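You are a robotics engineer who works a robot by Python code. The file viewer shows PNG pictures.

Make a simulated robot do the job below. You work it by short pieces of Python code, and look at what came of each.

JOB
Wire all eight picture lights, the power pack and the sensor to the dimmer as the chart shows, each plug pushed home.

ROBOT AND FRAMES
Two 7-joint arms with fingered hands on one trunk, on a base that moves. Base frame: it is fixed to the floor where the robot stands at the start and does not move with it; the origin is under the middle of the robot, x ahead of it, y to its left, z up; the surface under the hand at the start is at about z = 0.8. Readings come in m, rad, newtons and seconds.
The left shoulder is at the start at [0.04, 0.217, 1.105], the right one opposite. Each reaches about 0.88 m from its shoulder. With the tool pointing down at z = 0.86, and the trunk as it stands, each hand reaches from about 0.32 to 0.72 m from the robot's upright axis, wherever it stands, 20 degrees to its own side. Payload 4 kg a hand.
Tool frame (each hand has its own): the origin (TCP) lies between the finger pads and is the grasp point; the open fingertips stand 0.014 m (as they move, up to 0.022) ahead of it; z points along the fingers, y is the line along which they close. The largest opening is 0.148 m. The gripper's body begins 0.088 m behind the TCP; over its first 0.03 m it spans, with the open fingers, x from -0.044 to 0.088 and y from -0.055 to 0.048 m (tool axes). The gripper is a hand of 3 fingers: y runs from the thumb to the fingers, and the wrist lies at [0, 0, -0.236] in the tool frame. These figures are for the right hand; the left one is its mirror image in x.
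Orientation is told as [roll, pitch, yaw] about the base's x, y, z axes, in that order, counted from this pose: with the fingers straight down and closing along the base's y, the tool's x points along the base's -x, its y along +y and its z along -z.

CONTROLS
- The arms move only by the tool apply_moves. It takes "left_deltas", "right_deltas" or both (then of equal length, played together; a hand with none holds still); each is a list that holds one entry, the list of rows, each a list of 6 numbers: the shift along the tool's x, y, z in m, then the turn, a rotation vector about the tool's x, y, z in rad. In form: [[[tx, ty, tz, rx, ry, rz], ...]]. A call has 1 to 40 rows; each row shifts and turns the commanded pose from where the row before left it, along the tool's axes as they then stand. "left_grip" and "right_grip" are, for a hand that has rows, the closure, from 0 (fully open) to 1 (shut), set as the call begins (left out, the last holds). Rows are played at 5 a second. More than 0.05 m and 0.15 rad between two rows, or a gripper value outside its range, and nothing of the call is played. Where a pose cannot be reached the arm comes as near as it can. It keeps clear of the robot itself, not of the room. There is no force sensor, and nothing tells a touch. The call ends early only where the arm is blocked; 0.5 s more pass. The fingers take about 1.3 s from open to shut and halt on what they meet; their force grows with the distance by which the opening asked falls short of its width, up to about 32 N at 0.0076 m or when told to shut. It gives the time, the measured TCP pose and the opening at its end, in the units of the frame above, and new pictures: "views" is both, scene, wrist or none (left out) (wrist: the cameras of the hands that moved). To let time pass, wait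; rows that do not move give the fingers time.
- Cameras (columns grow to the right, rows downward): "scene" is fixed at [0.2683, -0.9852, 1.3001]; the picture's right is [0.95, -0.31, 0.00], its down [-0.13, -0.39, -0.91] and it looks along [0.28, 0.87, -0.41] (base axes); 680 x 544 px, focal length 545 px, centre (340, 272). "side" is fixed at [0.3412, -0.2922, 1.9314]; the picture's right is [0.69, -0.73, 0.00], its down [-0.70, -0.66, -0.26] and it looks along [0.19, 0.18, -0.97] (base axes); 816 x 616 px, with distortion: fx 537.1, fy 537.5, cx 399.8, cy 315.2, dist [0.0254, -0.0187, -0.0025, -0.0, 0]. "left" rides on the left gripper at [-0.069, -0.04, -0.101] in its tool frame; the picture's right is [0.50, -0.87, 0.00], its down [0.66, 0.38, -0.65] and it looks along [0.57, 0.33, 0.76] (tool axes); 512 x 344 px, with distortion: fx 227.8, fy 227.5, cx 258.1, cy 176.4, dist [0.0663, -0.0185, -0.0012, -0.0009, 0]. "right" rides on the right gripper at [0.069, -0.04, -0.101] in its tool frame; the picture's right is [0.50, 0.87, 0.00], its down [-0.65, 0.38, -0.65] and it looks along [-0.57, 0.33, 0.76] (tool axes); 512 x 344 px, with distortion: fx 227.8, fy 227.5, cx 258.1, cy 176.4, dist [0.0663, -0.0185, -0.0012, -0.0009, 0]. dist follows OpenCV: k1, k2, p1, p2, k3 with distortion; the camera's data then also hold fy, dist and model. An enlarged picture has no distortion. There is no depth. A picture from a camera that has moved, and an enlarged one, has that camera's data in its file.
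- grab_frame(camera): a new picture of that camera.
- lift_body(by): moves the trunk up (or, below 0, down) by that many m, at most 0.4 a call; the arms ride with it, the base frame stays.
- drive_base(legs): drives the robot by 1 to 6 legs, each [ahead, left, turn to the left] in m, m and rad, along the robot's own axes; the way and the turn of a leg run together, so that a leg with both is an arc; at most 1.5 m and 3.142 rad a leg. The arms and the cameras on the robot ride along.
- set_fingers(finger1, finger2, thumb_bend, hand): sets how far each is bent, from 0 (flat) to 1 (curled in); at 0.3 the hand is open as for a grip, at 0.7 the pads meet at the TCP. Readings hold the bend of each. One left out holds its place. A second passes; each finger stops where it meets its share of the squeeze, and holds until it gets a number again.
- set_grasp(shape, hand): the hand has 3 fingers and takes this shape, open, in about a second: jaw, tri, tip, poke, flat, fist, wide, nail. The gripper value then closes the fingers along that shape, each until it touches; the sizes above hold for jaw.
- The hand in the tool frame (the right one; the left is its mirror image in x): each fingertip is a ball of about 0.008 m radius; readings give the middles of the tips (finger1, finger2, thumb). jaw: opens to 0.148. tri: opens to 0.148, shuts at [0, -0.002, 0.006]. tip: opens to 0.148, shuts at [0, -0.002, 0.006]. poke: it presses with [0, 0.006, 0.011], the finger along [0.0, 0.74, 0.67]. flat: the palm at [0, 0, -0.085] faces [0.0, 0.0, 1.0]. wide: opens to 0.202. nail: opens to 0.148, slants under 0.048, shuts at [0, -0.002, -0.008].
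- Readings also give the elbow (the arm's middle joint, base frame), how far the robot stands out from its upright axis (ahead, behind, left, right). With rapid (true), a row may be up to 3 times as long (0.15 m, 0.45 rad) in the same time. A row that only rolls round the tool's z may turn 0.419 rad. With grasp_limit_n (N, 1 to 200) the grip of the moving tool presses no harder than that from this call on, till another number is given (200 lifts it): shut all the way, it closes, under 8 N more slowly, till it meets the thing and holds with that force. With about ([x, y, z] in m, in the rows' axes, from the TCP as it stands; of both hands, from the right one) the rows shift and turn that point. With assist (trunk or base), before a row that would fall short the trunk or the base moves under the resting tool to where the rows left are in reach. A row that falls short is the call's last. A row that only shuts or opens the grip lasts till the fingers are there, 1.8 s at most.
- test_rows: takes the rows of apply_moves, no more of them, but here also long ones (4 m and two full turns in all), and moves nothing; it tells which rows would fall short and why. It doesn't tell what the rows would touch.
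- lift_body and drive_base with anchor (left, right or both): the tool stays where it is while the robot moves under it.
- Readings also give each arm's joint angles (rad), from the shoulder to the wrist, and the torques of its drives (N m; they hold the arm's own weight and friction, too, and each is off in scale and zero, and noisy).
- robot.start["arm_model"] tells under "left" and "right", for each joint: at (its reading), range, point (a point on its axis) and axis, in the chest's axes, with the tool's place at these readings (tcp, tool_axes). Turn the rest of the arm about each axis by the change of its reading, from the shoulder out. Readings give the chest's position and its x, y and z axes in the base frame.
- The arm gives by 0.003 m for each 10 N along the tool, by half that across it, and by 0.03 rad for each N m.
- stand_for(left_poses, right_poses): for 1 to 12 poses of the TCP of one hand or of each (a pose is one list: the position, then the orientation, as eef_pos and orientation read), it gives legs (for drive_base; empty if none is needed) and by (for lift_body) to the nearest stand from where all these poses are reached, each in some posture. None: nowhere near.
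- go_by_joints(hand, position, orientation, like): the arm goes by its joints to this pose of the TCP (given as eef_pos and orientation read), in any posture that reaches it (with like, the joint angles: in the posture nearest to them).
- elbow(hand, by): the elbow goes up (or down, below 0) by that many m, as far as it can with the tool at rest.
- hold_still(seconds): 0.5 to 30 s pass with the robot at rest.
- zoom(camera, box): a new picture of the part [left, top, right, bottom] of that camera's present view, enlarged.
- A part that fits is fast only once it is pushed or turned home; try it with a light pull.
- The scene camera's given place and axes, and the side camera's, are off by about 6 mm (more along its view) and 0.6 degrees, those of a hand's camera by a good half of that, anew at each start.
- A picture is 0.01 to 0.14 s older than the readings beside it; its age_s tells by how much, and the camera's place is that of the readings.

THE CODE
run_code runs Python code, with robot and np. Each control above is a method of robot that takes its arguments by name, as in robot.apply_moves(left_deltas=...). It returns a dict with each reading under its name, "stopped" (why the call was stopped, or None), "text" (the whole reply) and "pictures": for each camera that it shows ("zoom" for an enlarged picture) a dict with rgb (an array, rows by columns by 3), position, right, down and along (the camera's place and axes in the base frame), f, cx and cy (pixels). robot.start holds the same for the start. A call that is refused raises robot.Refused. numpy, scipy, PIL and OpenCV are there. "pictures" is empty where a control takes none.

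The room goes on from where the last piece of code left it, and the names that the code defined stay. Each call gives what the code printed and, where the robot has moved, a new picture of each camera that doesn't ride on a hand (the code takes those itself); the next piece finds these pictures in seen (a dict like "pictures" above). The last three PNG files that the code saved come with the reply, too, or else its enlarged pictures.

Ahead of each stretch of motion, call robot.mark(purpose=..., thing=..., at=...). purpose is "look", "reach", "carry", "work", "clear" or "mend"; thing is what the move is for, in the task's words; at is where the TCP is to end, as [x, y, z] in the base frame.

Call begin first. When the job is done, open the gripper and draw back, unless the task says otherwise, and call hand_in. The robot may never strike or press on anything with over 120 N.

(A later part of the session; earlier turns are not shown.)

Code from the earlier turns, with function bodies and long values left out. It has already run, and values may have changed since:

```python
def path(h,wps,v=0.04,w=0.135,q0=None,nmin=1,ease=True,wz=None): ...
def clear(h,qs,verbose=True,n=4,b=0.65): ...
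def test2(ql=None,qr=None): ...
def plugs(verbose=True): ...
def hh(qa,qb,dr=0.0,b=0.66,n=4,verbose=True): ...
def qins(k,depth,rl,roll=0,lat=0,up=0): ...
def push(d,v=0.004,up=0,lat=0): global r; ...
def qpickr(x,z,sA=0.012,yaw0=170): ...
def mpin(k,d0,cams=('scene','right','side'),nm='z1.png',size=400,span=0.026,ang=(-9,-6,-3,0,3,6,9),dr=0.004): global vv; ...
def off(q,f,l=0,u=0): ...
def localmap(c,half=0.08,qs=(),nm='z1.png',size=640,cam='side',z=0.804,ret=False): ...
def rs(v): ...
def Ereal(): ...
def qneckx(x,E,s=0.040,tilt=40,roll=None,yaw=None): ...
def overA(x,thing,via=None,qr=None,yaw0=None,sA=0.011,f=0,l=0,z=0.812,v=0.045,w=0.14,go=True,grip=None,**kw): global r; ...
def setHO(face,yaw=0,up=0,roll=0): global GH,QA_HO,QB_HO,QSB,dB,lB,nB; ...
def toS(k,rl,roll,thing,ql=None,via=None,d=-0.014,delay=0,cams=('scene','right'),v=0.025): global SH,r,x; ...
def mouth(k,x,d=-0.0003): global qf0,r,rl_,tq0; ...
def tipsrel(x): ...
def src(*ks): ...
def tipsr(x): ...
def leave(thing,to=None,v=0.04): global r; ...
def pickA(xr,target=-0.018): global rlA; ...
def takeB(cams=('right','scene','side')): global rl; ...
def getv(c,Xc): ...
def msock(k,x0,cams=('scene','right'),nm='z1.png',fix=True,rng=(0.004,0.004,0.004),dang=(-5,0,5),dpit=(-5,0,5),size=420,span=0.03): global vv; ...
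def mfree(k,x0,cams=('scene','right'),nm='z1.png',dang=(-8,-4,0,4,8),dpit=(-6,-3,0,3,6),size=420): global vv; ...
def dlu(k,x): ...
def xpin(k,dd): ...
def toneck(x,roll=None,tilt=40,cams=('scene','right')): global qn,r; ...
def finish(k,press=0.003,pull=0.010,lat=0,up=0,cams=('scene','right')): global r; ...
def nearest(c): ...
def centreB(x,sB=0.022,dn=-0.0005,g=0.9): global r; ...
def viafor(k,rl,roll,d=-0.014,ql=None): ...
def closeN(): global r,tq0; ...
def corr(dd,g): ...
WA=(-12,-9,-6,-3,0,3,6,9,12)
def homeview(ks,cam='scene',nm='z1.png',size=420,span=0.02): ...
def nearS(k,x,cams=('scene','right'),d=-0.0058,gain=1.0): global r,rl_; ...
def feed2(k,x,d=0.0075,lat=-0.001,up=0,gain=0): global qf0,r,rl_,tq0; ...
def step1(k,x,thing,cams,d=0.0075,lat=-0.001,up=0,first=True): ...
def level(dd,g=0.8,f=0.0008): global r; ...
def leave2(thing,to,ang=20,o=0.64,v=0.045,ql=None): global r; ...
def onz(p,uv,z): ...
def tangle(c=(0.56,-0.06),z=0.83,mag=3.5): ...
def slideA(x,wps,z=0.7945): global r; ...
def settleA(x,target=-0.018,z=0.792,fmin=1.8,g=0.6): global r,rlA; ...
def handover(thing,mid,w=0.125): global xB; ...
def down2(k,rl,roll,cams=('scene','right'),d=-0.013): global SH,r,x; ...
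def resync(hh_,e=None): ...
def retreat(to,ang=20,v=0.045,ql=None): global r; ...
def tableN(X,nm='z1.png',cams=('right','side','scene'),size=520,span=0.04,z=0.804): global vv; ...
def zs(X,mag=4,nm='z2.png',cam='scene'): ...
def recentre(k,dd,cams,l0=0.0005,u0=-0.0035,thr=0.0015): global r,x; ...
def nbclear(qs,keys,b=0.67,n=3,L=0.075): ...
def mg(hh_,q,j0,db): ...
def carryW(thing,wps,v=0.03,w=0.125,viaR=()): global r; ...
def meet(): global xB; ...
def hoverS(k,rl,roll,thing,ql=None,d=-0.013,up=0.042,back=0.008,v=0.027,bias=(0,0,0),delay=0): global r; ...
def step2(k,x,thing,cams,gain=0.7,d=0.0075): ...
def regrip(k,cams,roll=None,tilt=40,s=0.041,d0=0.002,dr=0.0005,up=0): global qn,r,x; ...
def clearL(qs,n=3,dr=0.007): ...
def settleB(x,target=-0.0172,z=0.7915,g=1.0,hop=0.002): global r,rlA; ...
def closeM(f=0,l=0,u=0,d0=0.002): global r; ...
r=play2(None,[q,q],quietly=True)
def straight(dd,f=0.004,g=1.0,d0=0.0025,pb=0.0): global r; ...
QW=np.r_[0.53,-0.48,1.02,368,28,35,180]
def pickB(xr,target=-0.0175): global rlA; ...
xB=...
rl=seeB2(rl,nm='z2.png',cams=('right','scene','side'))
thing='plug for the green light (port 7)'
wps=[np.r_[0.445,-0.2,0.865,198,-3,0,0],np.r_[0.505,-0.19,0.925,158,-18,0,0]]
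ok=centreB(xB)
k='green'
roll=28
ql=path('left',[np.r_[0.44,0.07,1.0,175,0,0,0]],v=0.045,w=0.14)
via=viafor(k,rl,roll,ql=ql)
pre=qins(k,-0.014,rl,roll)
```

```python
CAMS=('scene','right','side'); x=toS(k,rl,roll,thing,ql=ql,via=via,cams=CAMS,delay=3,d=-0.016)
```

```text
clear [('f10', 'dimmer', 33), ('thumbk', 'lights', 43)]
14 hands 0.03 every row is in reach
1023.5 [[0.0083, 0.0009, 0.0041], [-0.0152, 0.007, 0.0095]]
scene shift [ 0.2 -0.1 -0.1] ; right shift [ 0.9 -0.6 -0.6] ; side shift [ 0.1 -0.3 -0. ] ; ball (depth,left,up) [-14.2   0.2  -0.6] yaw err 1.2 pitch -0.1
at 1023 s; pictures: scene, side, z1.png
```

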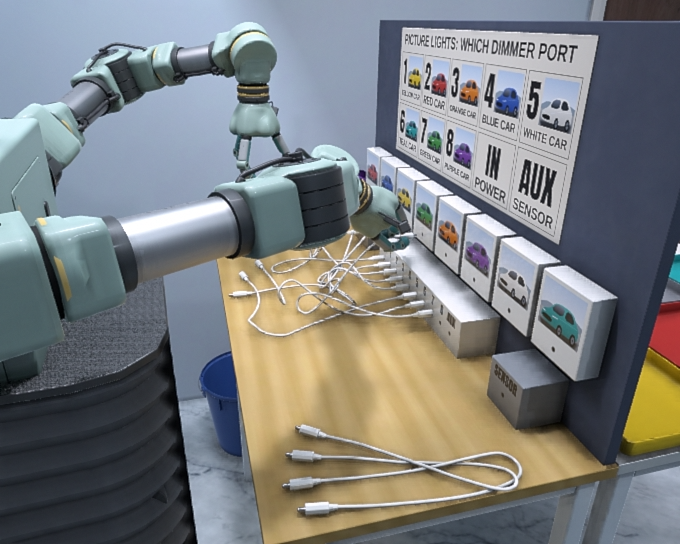

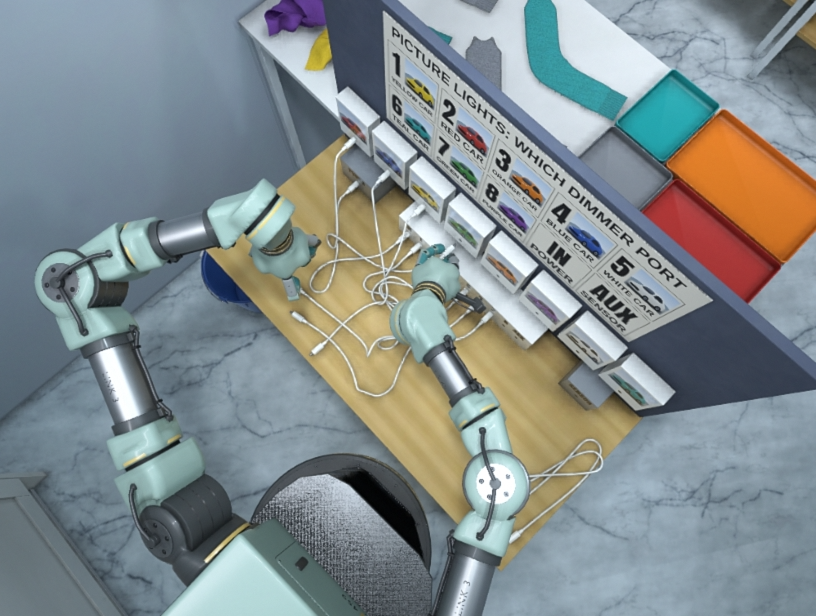

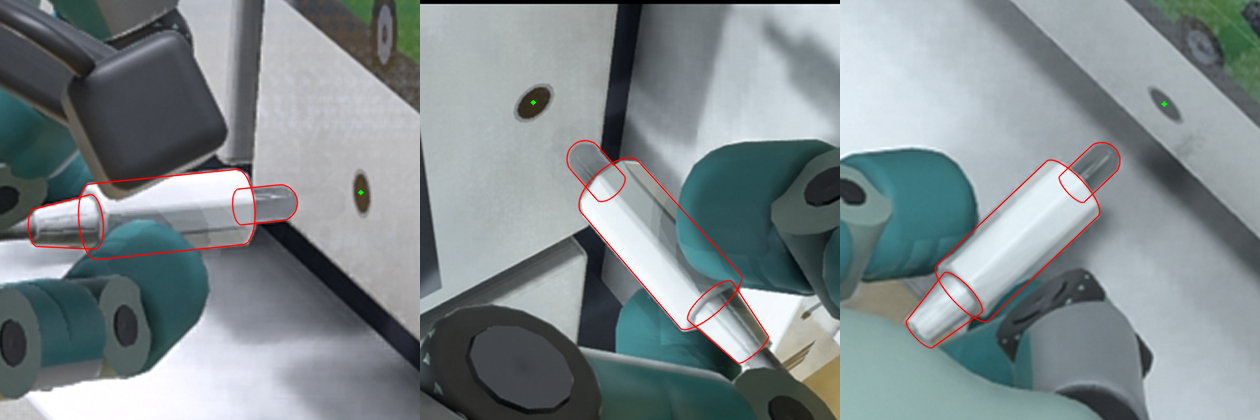

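```python
x,dd=step2(k,x,thing,CAMS,d=0.007); print(dd)
```

```text
scene shift [ 0.2 -0.1 -0.1] ; right shift [ 0.8 -0.9 -1.2] ; side shift [-0.  -0.2 -0. ] ; ball (depth,left,up) [-7.1 -0.6 -0.3] yaw err 1.1 pitch 0.1
[1.611, -0.316, -1.768, 0.934, -2.524, 1.094, 1.543]
[[0.0073, 0.0033, 0.0053], [-0.0163, 0.0078, 0.0098]] F [ 7.9  0.3 -0.5]
depth 1.4 mm (home 6.8) yaw err -3.0 pitch -3.1
(np.float64(0.0014018628352735778), np.float64(-2.9631532228923714), np.float64(-3.0904793553573495))
at 1026 s; pictures: scene, side, z2.png, z1.png
```

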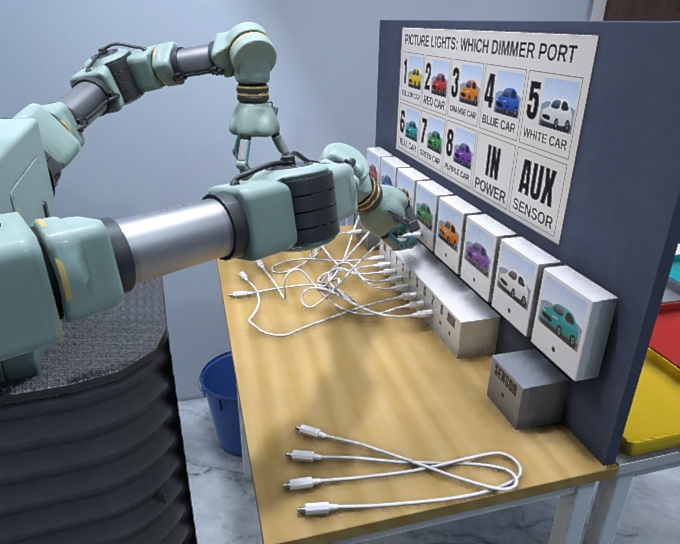

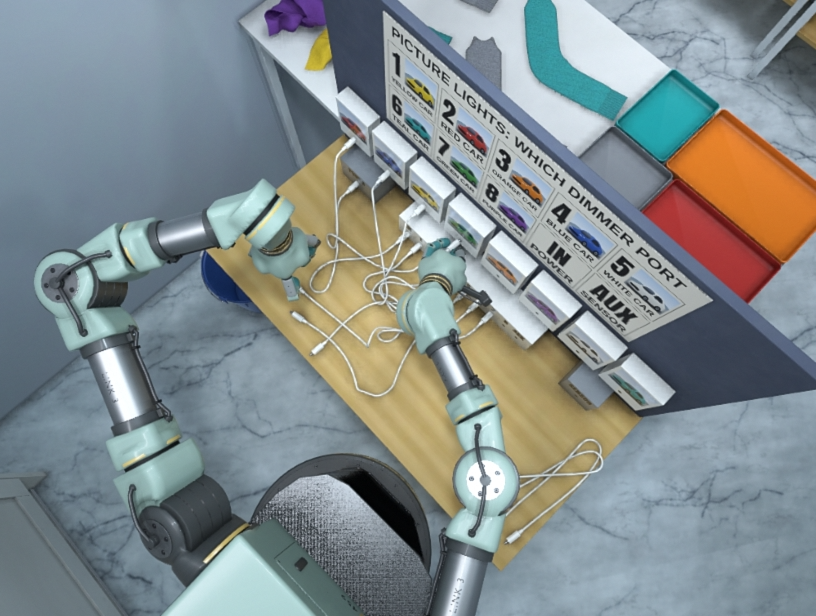

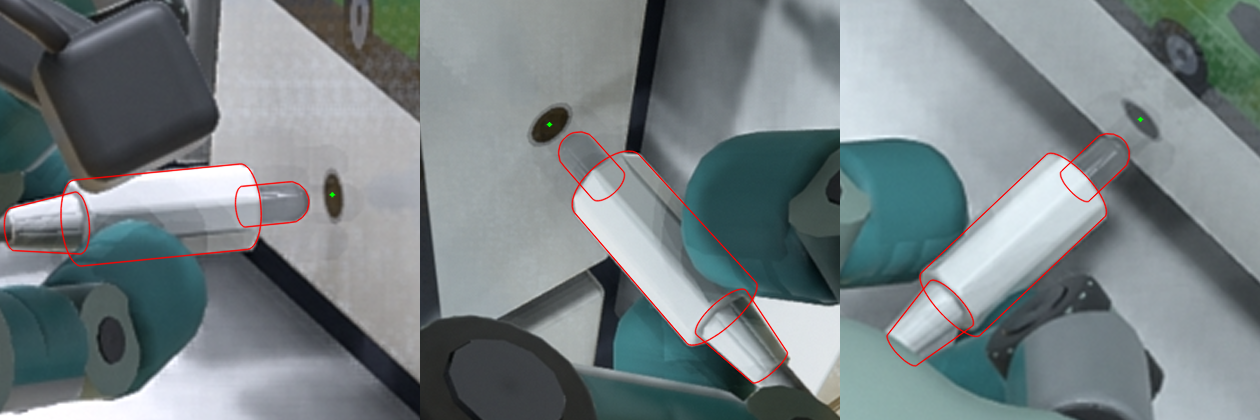

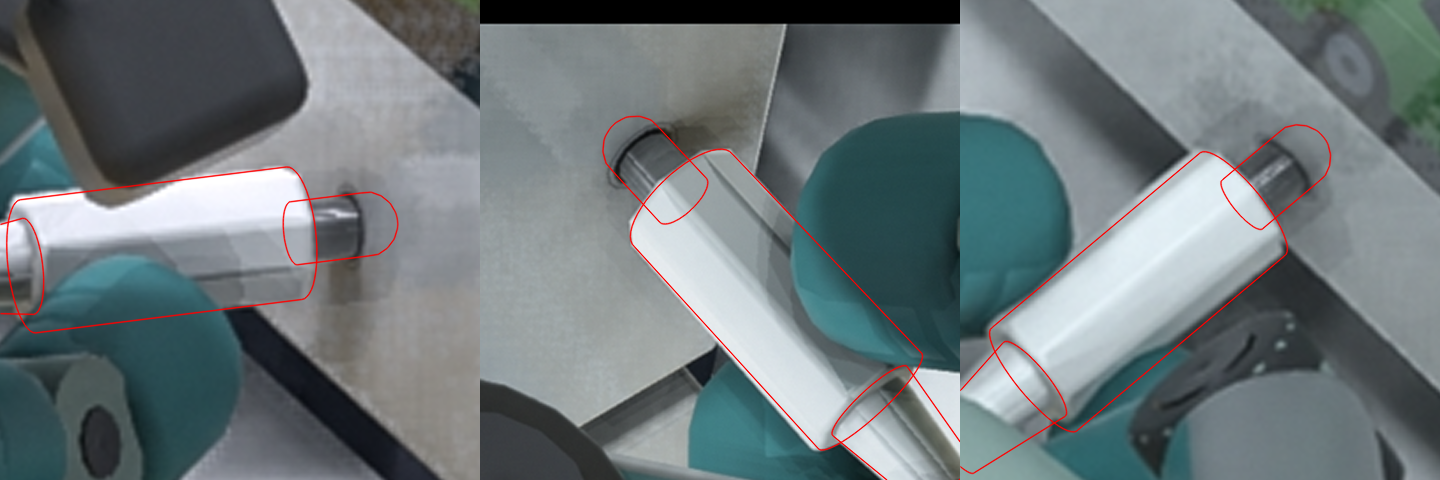

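```python
push(0.0018,v=0.003,up=0.0012,lat=-0.0013); dd=mpin(k,0.002,cams=CAMS,dr=0.0015,size=480,span=0.024)
```

```text
right t 1026.3 rows 2 err [-1.  -1.5  1.3] [-8.  7.  0.] q [ 1.6  -0.34 -1.75  0.84 -2.48  1.05  1.47] [0.7, 0.63, 1.0]
[[0.007, 0.0042, 0.0045], [-0.0163, 0.0078, 0.0098]] F [ 7.5 -0.1  0.1]
depth 1.6 mm (home 6.8) yaw err -1.8 pitch -0.4
at 1026 s; pictures: scene, side, z1.png
```

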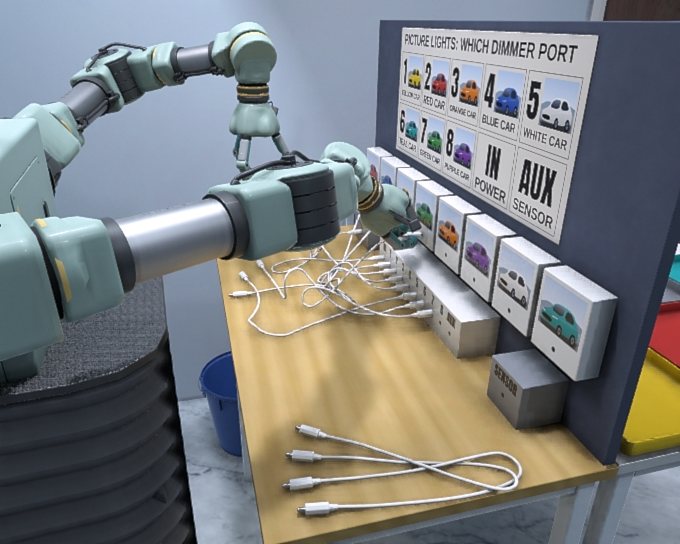

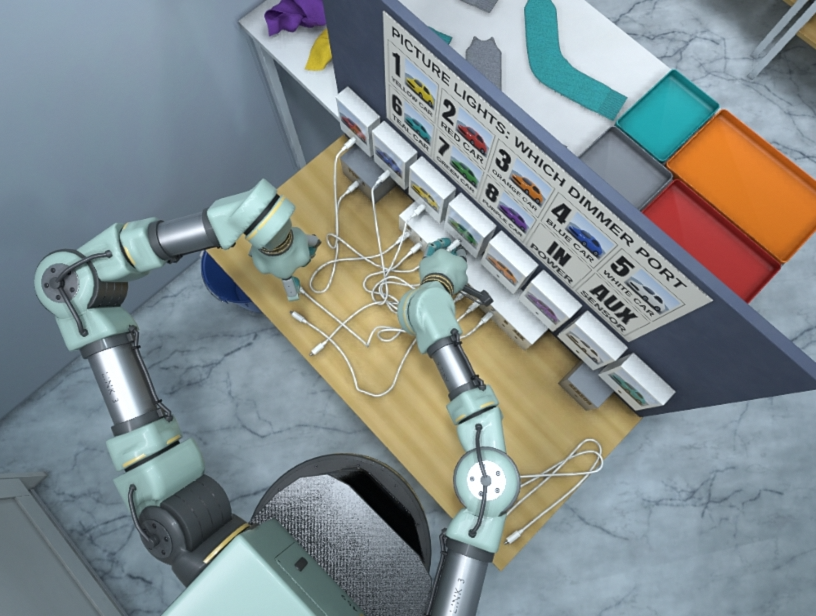

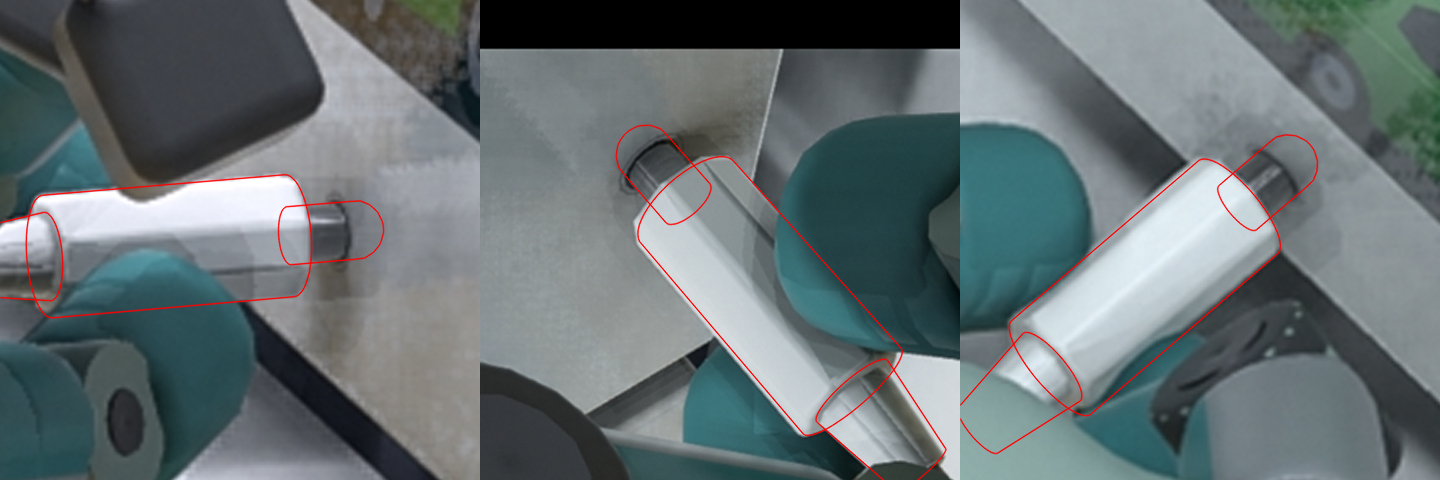

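```python
x=xpin(k,dd); qn=qneckx(x,Ereal(),s=0.039,tilt=38,roll=28); t=test2(None,np.vstack([path('right',[qn],v=0.012,w=0.09),[off(qn,0.018)]])); print(t[:200])
if 'every row' in t: dd=regrip(k,CAMS,roll=28,tilt=38,s=0.039,up=0.002); print(dd)
```

```text
every row is in reach
depth 2.1 mm (home 6.8) yaw err -0.5 pitch -2.8
clear [('thumbk', 'lights', 14), ('f10', 'lights', 24)]
depth 1.7 mm (home 6.8) yaw err 0.8 pitch -1.3
tips in plug frame (s from face, left, up) [[38.3, -12.5, -11.5], [37.3, 18.5, 5.3], [78.8, -8.2, 19.6]]
err [ 4.2 -3.6  2. ]
(np.float64(0.0016591910040869525), np.float64(0.8440448845456584), np.float64(-1.3290864594644802))
at 1029 s; pictures: scene, side, z2.png, z1.png
```

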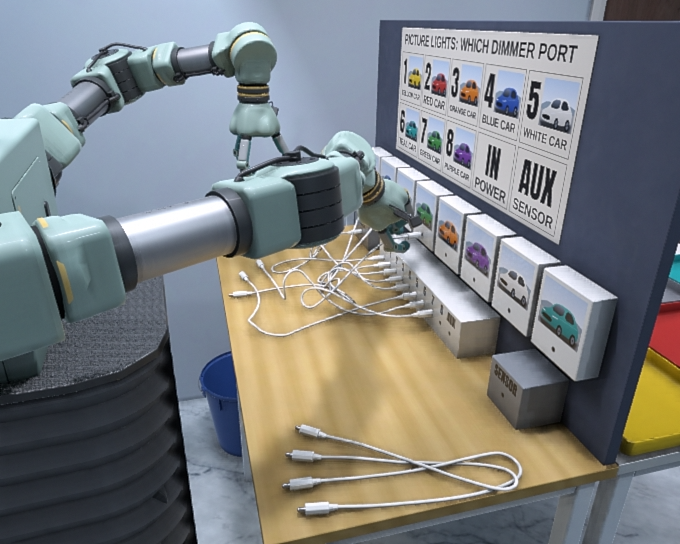

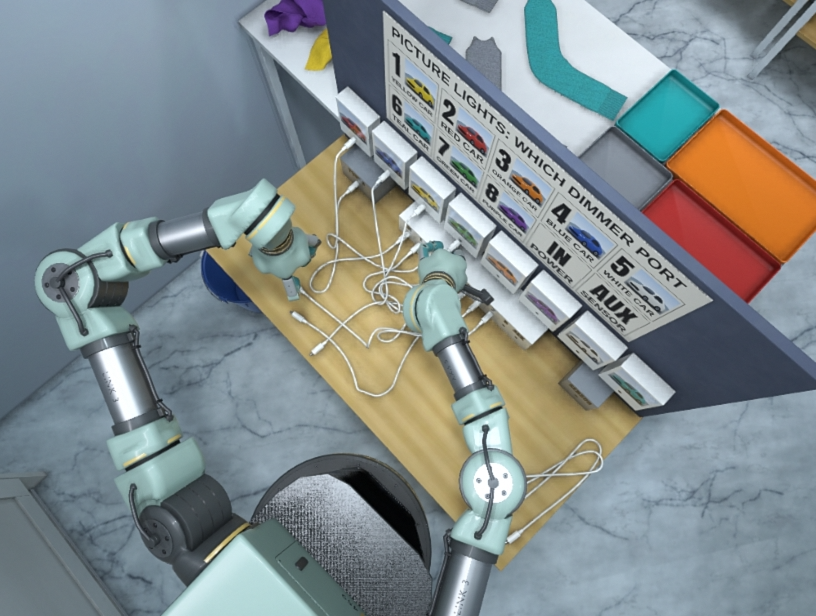

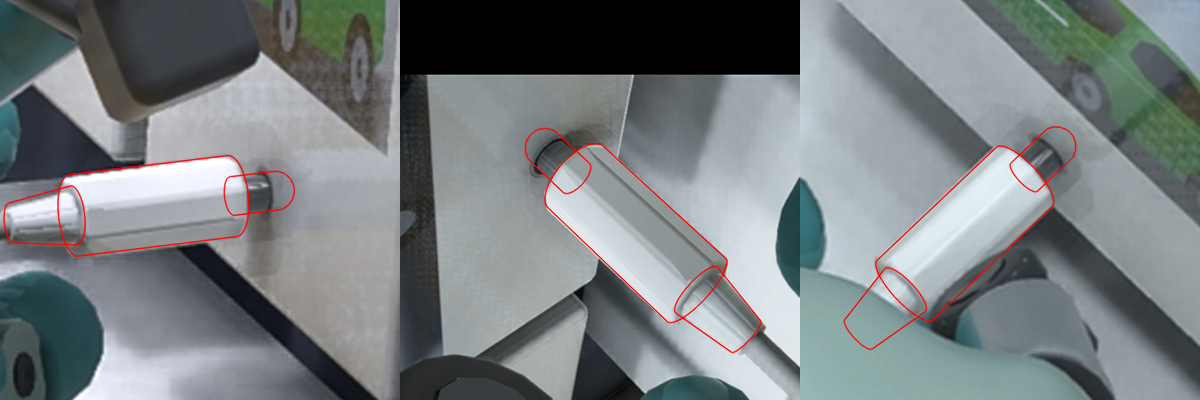

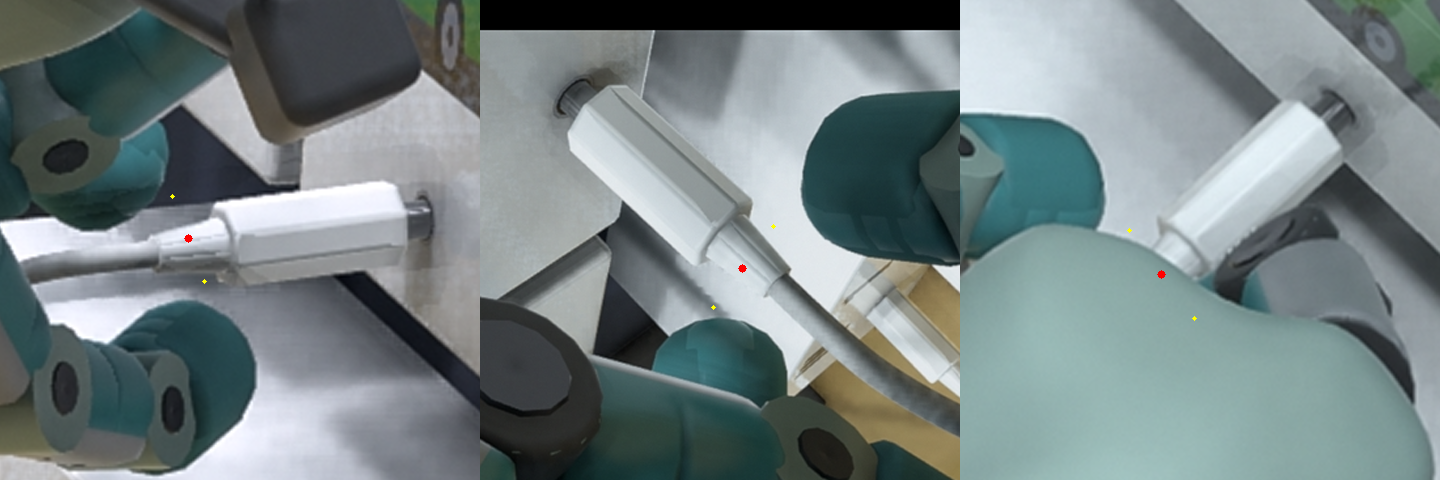

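```python
dd=closeM(f=-0.0022); print(dd)
```

```text
[[0.0083, 0.0032, 0.0059], [-0.0082, 0.003, 0.0059]] [ 2.8  0.3 -0.2]
sep 0.0165
depth 1.8 mm (home 6.8) yaw err 0.0 pitch 1.1
(np.float64(0.0017671091798850014), np.float64(0.010710868580744383), np.float64(1.0546427532945089))
at 1031 s; pictures: scene, side, z1.png
```

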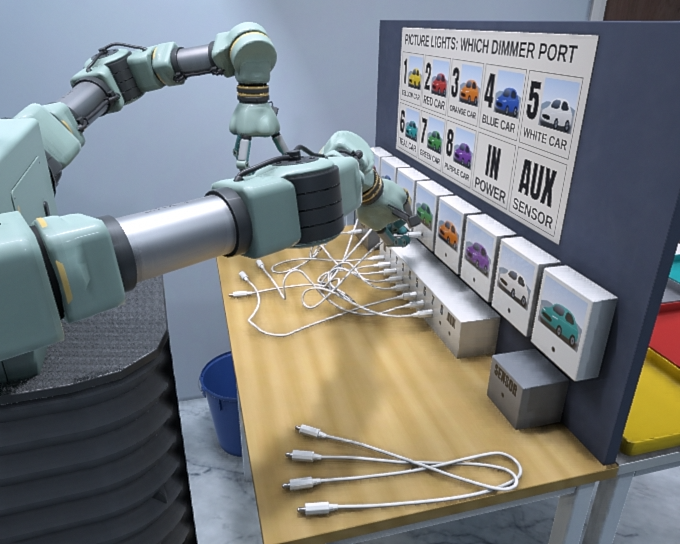

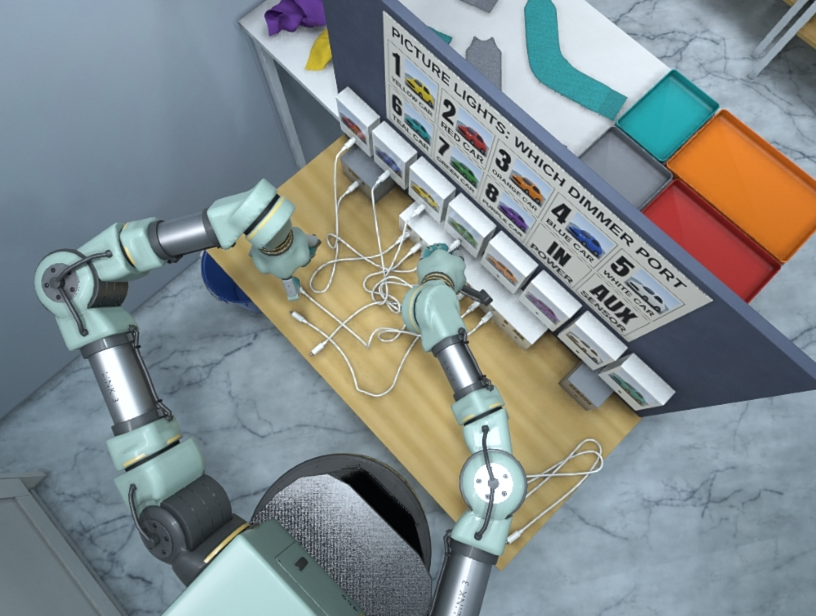

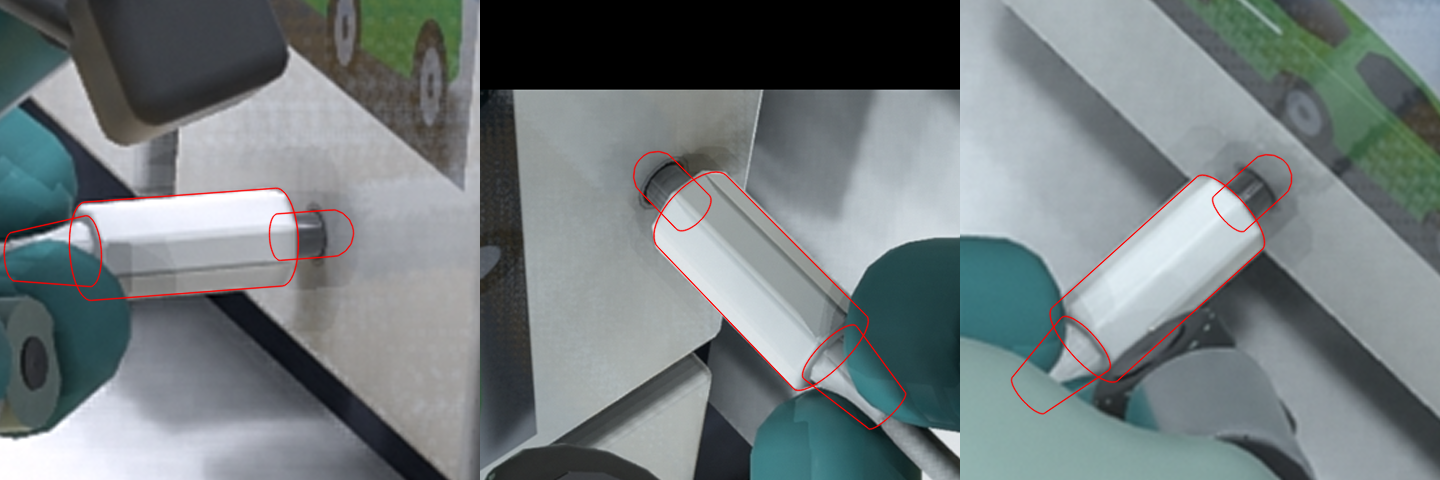

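```python
push(0.008,v=0.003,up=0.0012,lat=-0.0005); dd=mpin(k,0.004,cams=CAMS,dr=0.003,ang=WA,size=480,span=0.03); t=np.array(r['right_fingertips'][:2]); print(t[0,0]-t[1,0])
```

```text
right t 1032.2 rows 5 err [-0.4 -0.6  1.1] [-4.  9.  2.] q [ 1.61 -0.33 -1.69  0.81 -2.33  1.06  1.31] [0.68, 0.69, 1.0]
[[0.0086, 0.0048, 0.0058], [-0.0082, 0.0037, 0.007]] F [10.4  1.3 -1.7]
depth 2.7 mm (home 6.8) yaw err -2.6 pitch -1.8
0.016800000000000002
at 1032 s; pictures: scene, side, z1.png
```

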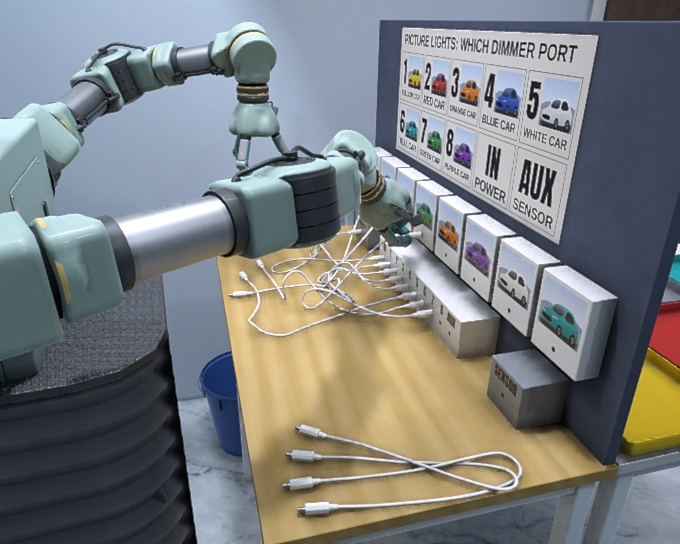

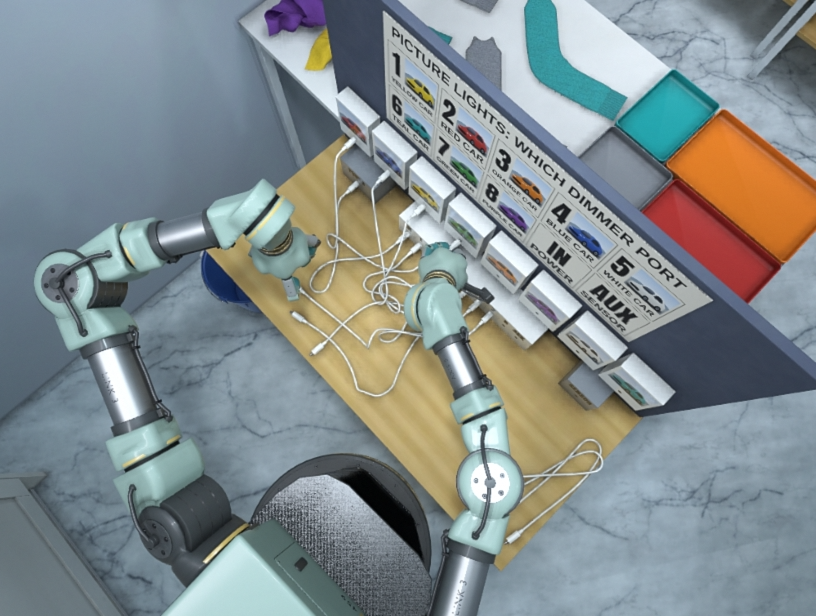

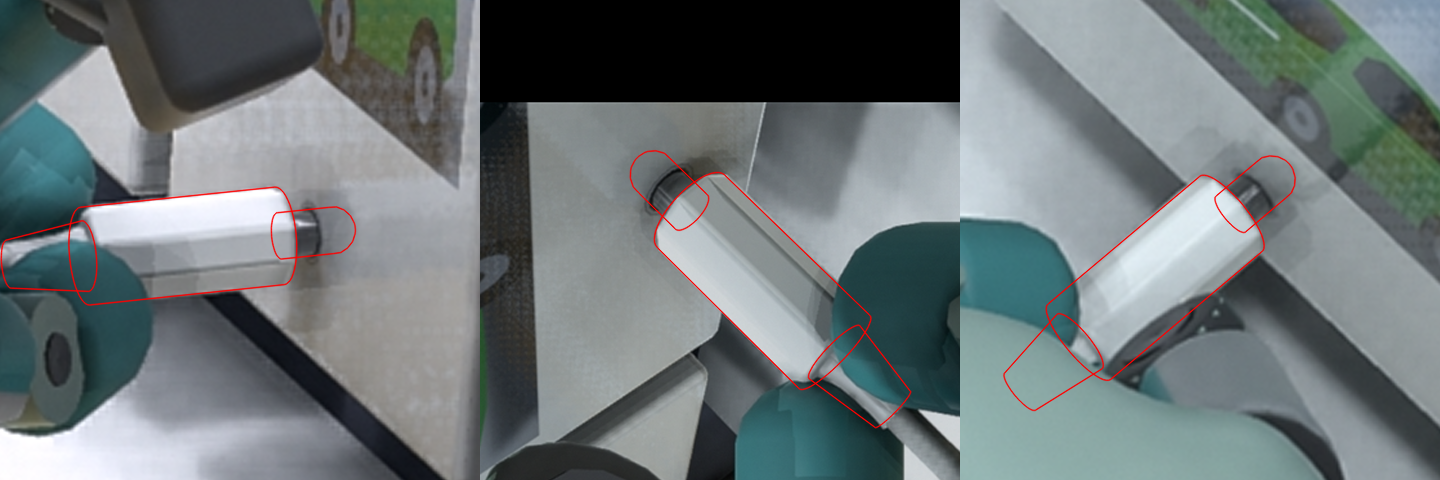

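```python
push(0.0055,v=0.002,up=0.0012,lat=-0.0015); dd=mpin(k,0.005,cams=CAMS,dr=0.0025,ang=WA,size=480,span=0.03); t=np.array(r['right_fingertips'][:2]); print(t[0,0]-t[1,0])
```

```text
right t 1033.8 rows 5 err [-2.3 -0.6  1. ] [-7.  9.  4.] q [ 1.6  -0.34 -1.68  0.78 -2.31  1.05  1.27] [0.7, 0.69, 1.0]
[[0.0072, 0.0035, 0.0059], [-0.0107, 0.0018, 0.0057]] F [12.4  1.4  0. ]
depth 7.0 mm (home 6.8) yaw err 1.2 pitch -2.2
0.0179
at 1034 s; pictures: scene, side, z1.png
```

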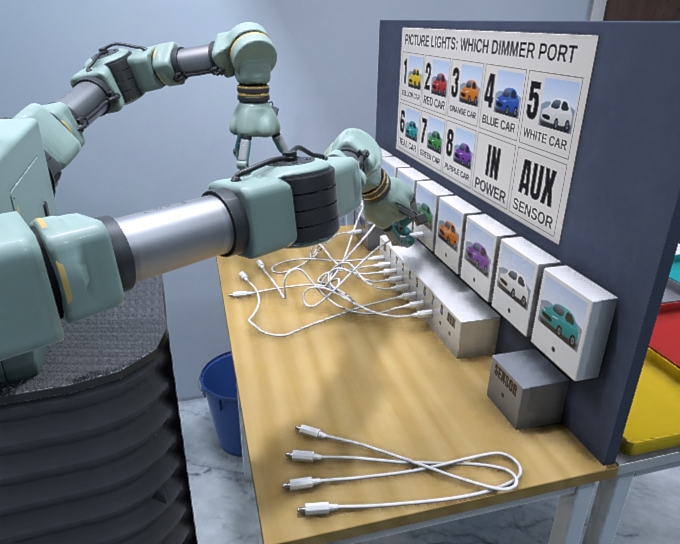

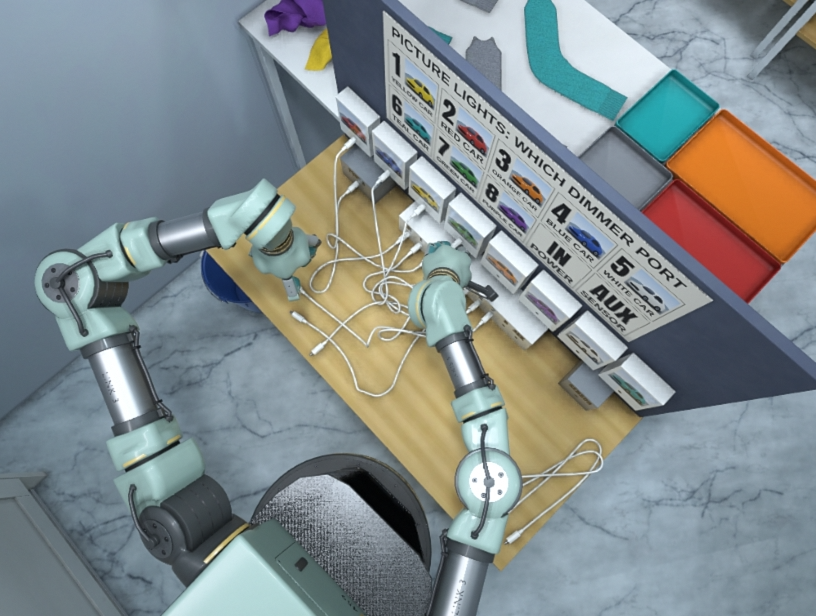

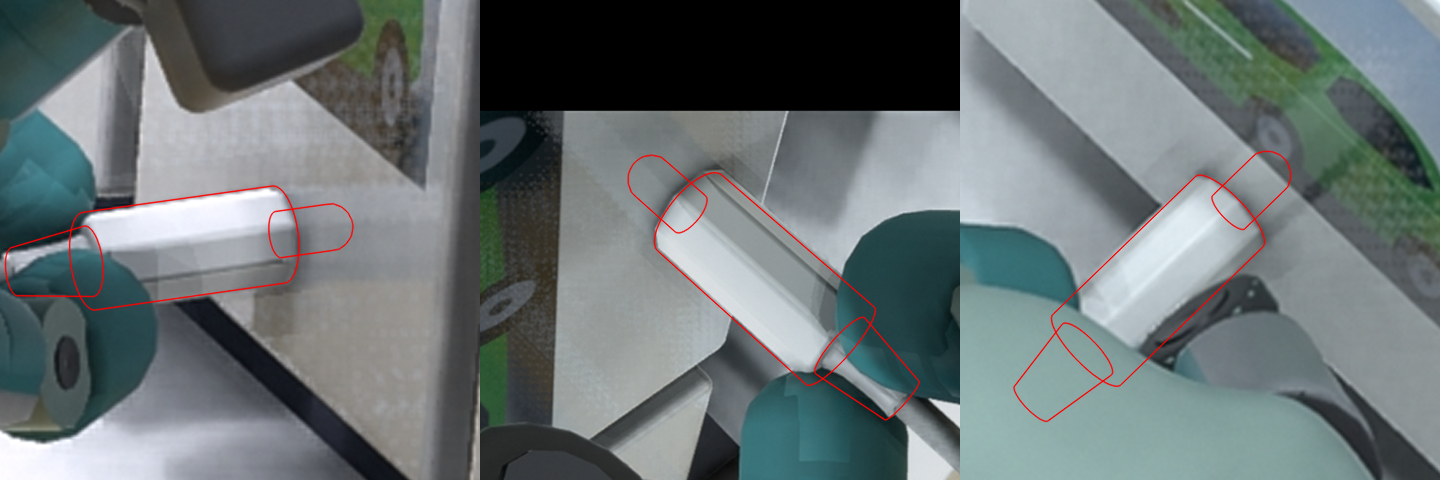

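```python
push(0.0012,v=0.002,up=0.0008,lat=0.0003); homeview(['green'],nm='z2.png')
PL=plugs(False); xI=nearest([0.393,-0.422]); xJ=nearest([0.355,-0.515]); xJ2=nearest([0.363,-0.553]); print(xI,xJ,xJ2)
qI=qpickr(xI,0.8,0.011,225); qJ=qpickr(xJ,0.8,0.011,260); qJ2=qpickr(xJ2,0.8,0.011,260); print(qI,qJ,qJ2)
for QW3 in (QW,np.r_[0.58,-0.53,1.04,368,28,35,180],np.r_[0.6,-0.58,1.05,368,28,35,180],np.r_[0.6,-0.6,1.08,375,30,40,180]):
    print(QW3,[round(hh([q_],[QW3],b=0.635,verbose=False),3) for q_ in (qI,qJ,qJ2)],clear('right',[QW3],n=1))
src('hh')
```

```text
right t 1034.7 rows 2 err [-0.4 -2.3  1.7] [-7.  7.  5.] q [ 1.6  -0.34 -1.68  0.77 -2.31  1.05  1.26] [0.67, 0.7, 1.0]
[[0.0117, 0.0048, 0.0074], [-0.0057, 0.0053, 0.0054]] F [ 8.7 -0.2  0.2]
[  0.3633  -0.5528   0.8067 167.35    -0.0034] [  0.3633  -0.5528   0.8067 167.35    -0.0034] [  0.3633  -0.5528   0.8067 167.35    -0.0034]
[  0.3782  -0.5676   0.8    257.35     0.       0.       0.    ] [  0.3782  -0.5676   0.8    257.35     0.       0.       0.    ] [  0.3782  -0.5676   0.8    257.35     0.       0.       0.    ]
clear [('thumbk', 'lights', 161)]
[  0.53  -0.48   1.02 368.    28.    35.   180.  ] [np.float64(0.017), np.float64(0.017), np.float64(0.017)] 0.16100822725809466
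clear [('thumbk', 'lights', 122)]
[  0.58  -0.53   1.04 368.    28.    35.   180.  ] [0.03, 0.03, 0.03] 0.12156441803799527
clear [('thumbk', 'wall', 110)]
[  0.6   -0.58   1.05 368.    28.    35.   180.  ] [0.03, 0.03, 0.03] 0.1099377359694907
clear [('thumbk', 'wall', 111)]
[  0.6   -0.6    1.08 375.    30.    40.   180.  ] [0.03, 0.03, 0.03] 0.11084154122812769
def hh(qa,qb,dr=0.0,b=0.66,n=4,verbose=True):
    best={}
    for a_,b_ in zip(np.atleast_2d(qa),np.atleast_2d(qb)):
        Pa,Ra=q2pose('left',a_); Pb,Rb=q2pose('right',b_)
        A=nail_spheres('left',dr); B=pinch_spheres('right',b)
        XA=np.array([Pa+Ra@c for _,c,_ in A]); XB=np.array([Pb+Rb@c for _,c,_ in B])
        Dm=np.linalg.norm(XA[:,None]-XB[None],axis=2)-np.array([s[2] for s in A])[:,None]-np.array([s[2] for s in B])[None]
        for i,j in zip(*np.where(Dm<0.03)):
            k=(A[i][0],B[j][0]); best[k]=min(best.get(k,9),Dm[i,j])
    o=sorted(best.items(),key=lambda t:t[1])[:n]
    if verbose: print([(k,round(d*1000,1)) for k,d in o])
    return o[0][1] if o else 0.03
at 1035 s; pictures: scene, side, z2.png, z1.png
```

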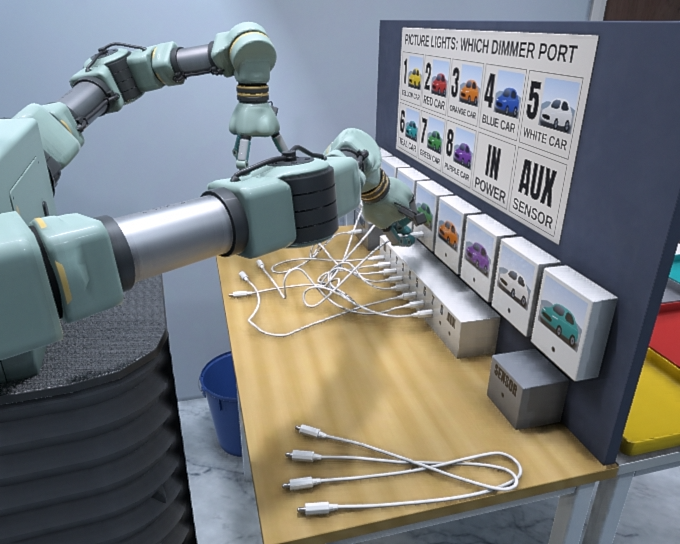

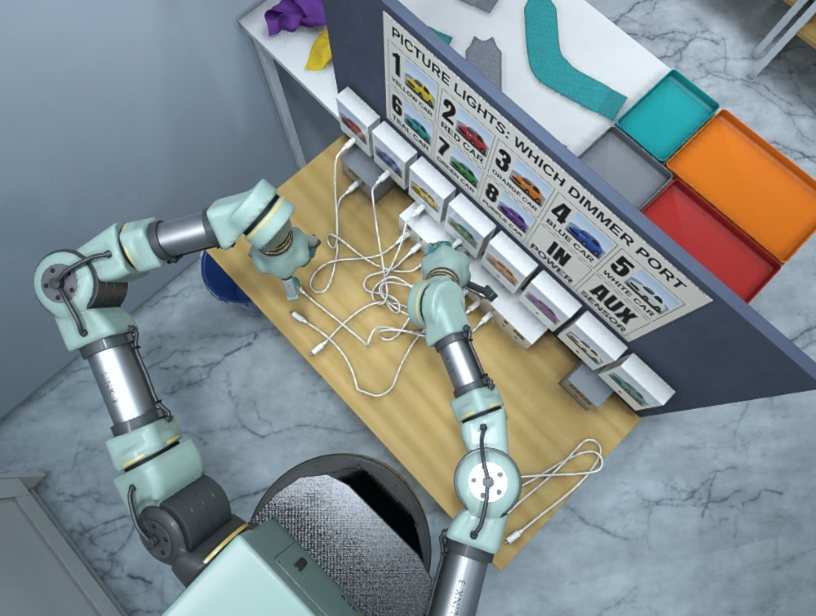

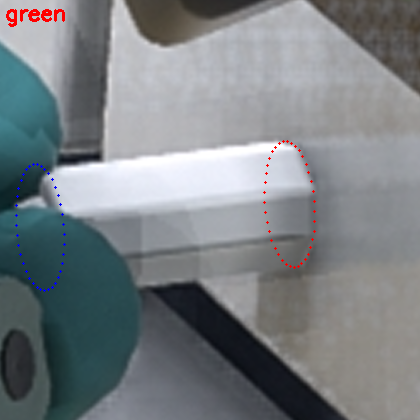

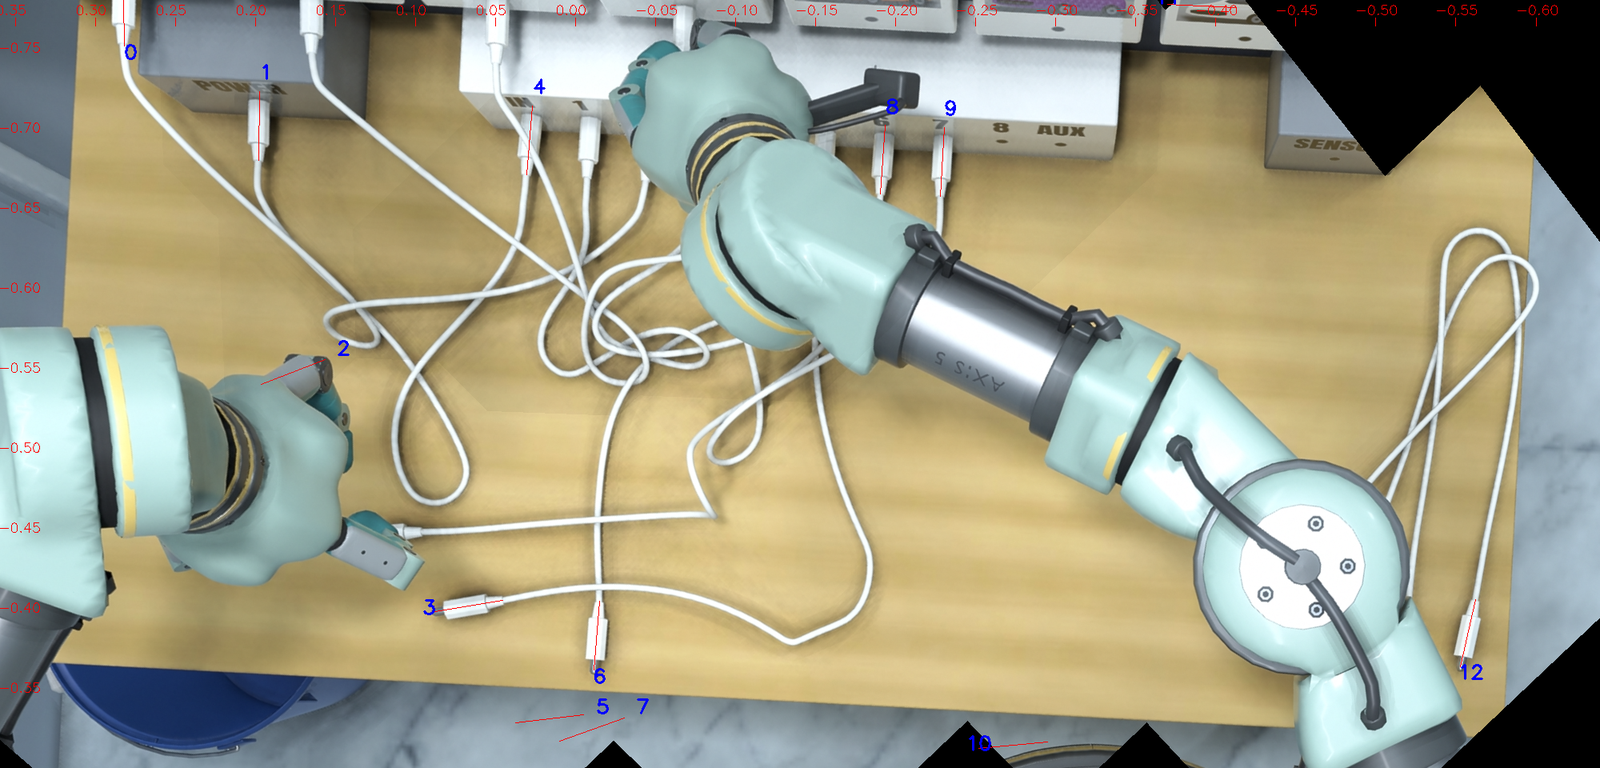

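```python
QW3=np.r_[0.59,-0.55,1.05,368,28,35,180]
print(leave2(thing,QW3,o=0.635,v=0.05)); homeview(['green','7'],cam='side',nm='z2.png')
PL=plugs(False); x=nearest([0.393,-0.422]); print(x); localmap([0.44,-0.48],0.14,[qpickr(x,0.8,0.011,225)],size=800)
```

```text
pull [1.3 0.8 0.3]
True
[  0.3932  -0.4223   0.8067 139.2208  -0.001 ]
at 1040 s; pictures: scene, side, z2.png, z1.png
```

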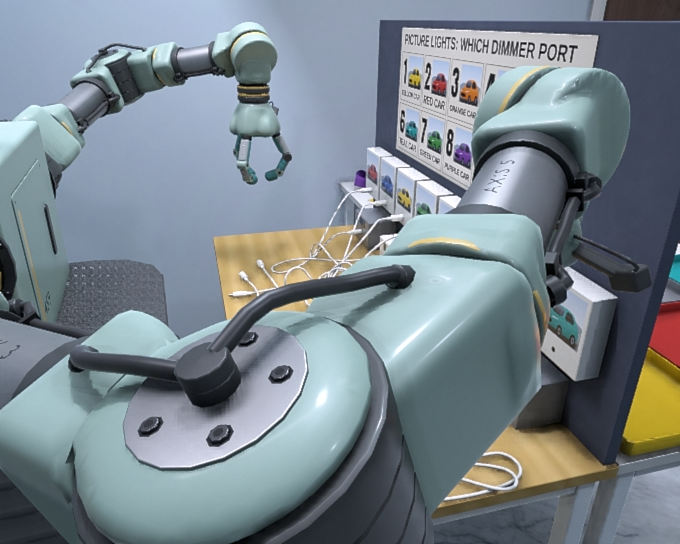

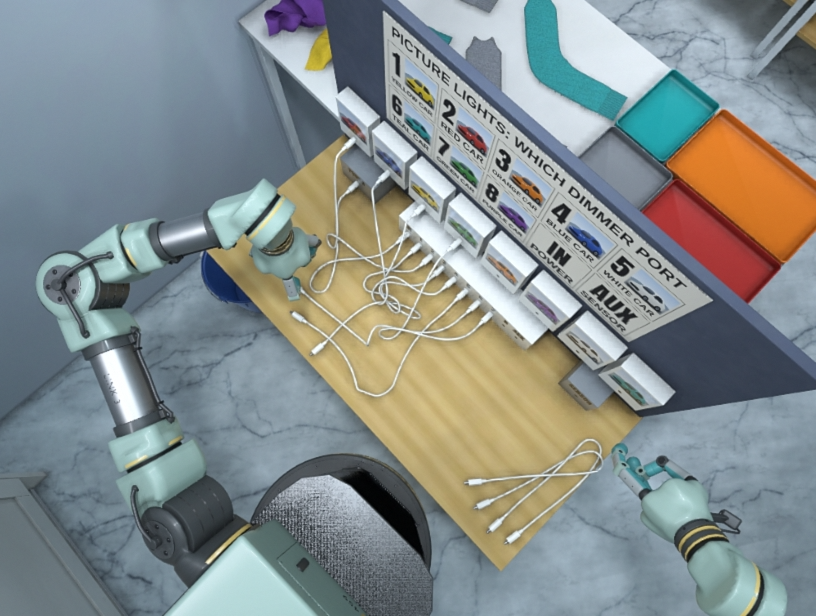

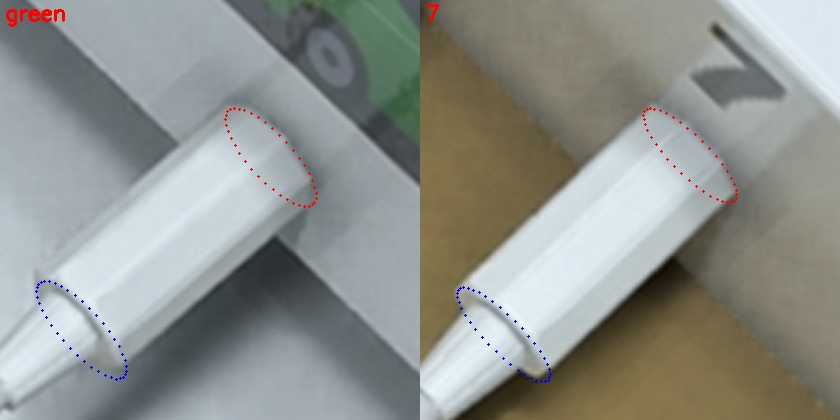

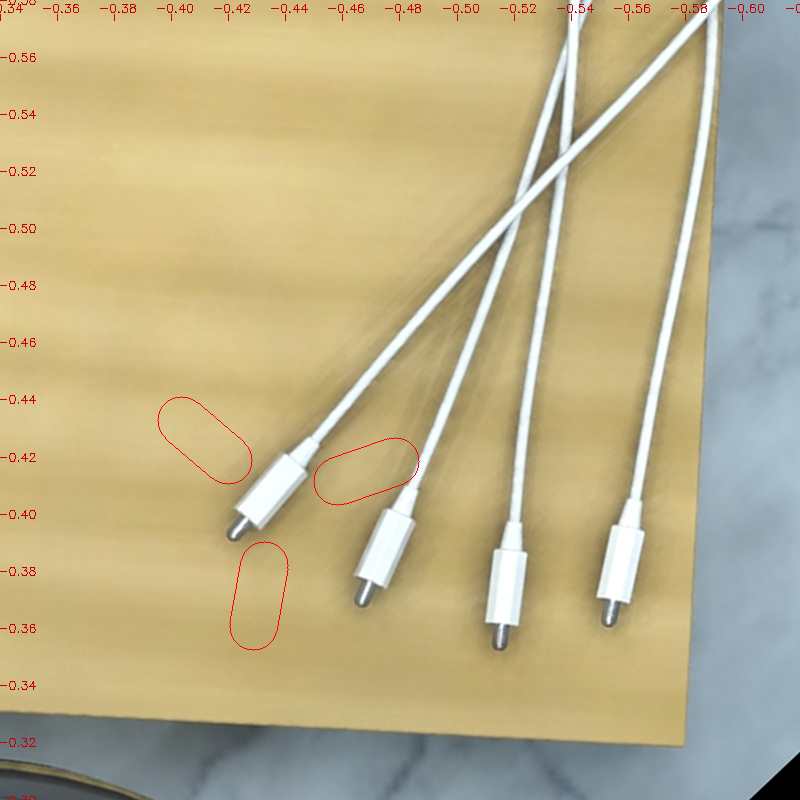

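```python
thing='plug for port 8 (purple light)'
xr=overA(x,thing,yaw0=225,z=0.808,via=[np.r_[0.44,-0.2,0.96,200,0,0,0]],v=0.055)
```

```text
11 clear 0.03 every row is in reach
Traceback (most recent call last):
  File "code513", line 2, in <module>
    xr=overA(x,thing,yaw0=225,z=0.808,via=[np.r_[0.44,-0.2,0.96,200,0,0,0]],v=0.055)
  File "code246", line 9, in overA
    mark('left','reach',thing,q1); r=play2(ql,qr,quietly=True)
                                     ~~~~~^^^^^^^^^^^^^^^^^^^^
  File "code143", line 9, in play2
    r=robot.apply_moves(**{k+'_deltas':[rows_of(k,v[i:i+40])] for k,v in d.items()},**(kw if i==0 else {}))
Refused: row 2 steps farther than a row can; nothing moved
at 1040 s; pictures: scene, side
```

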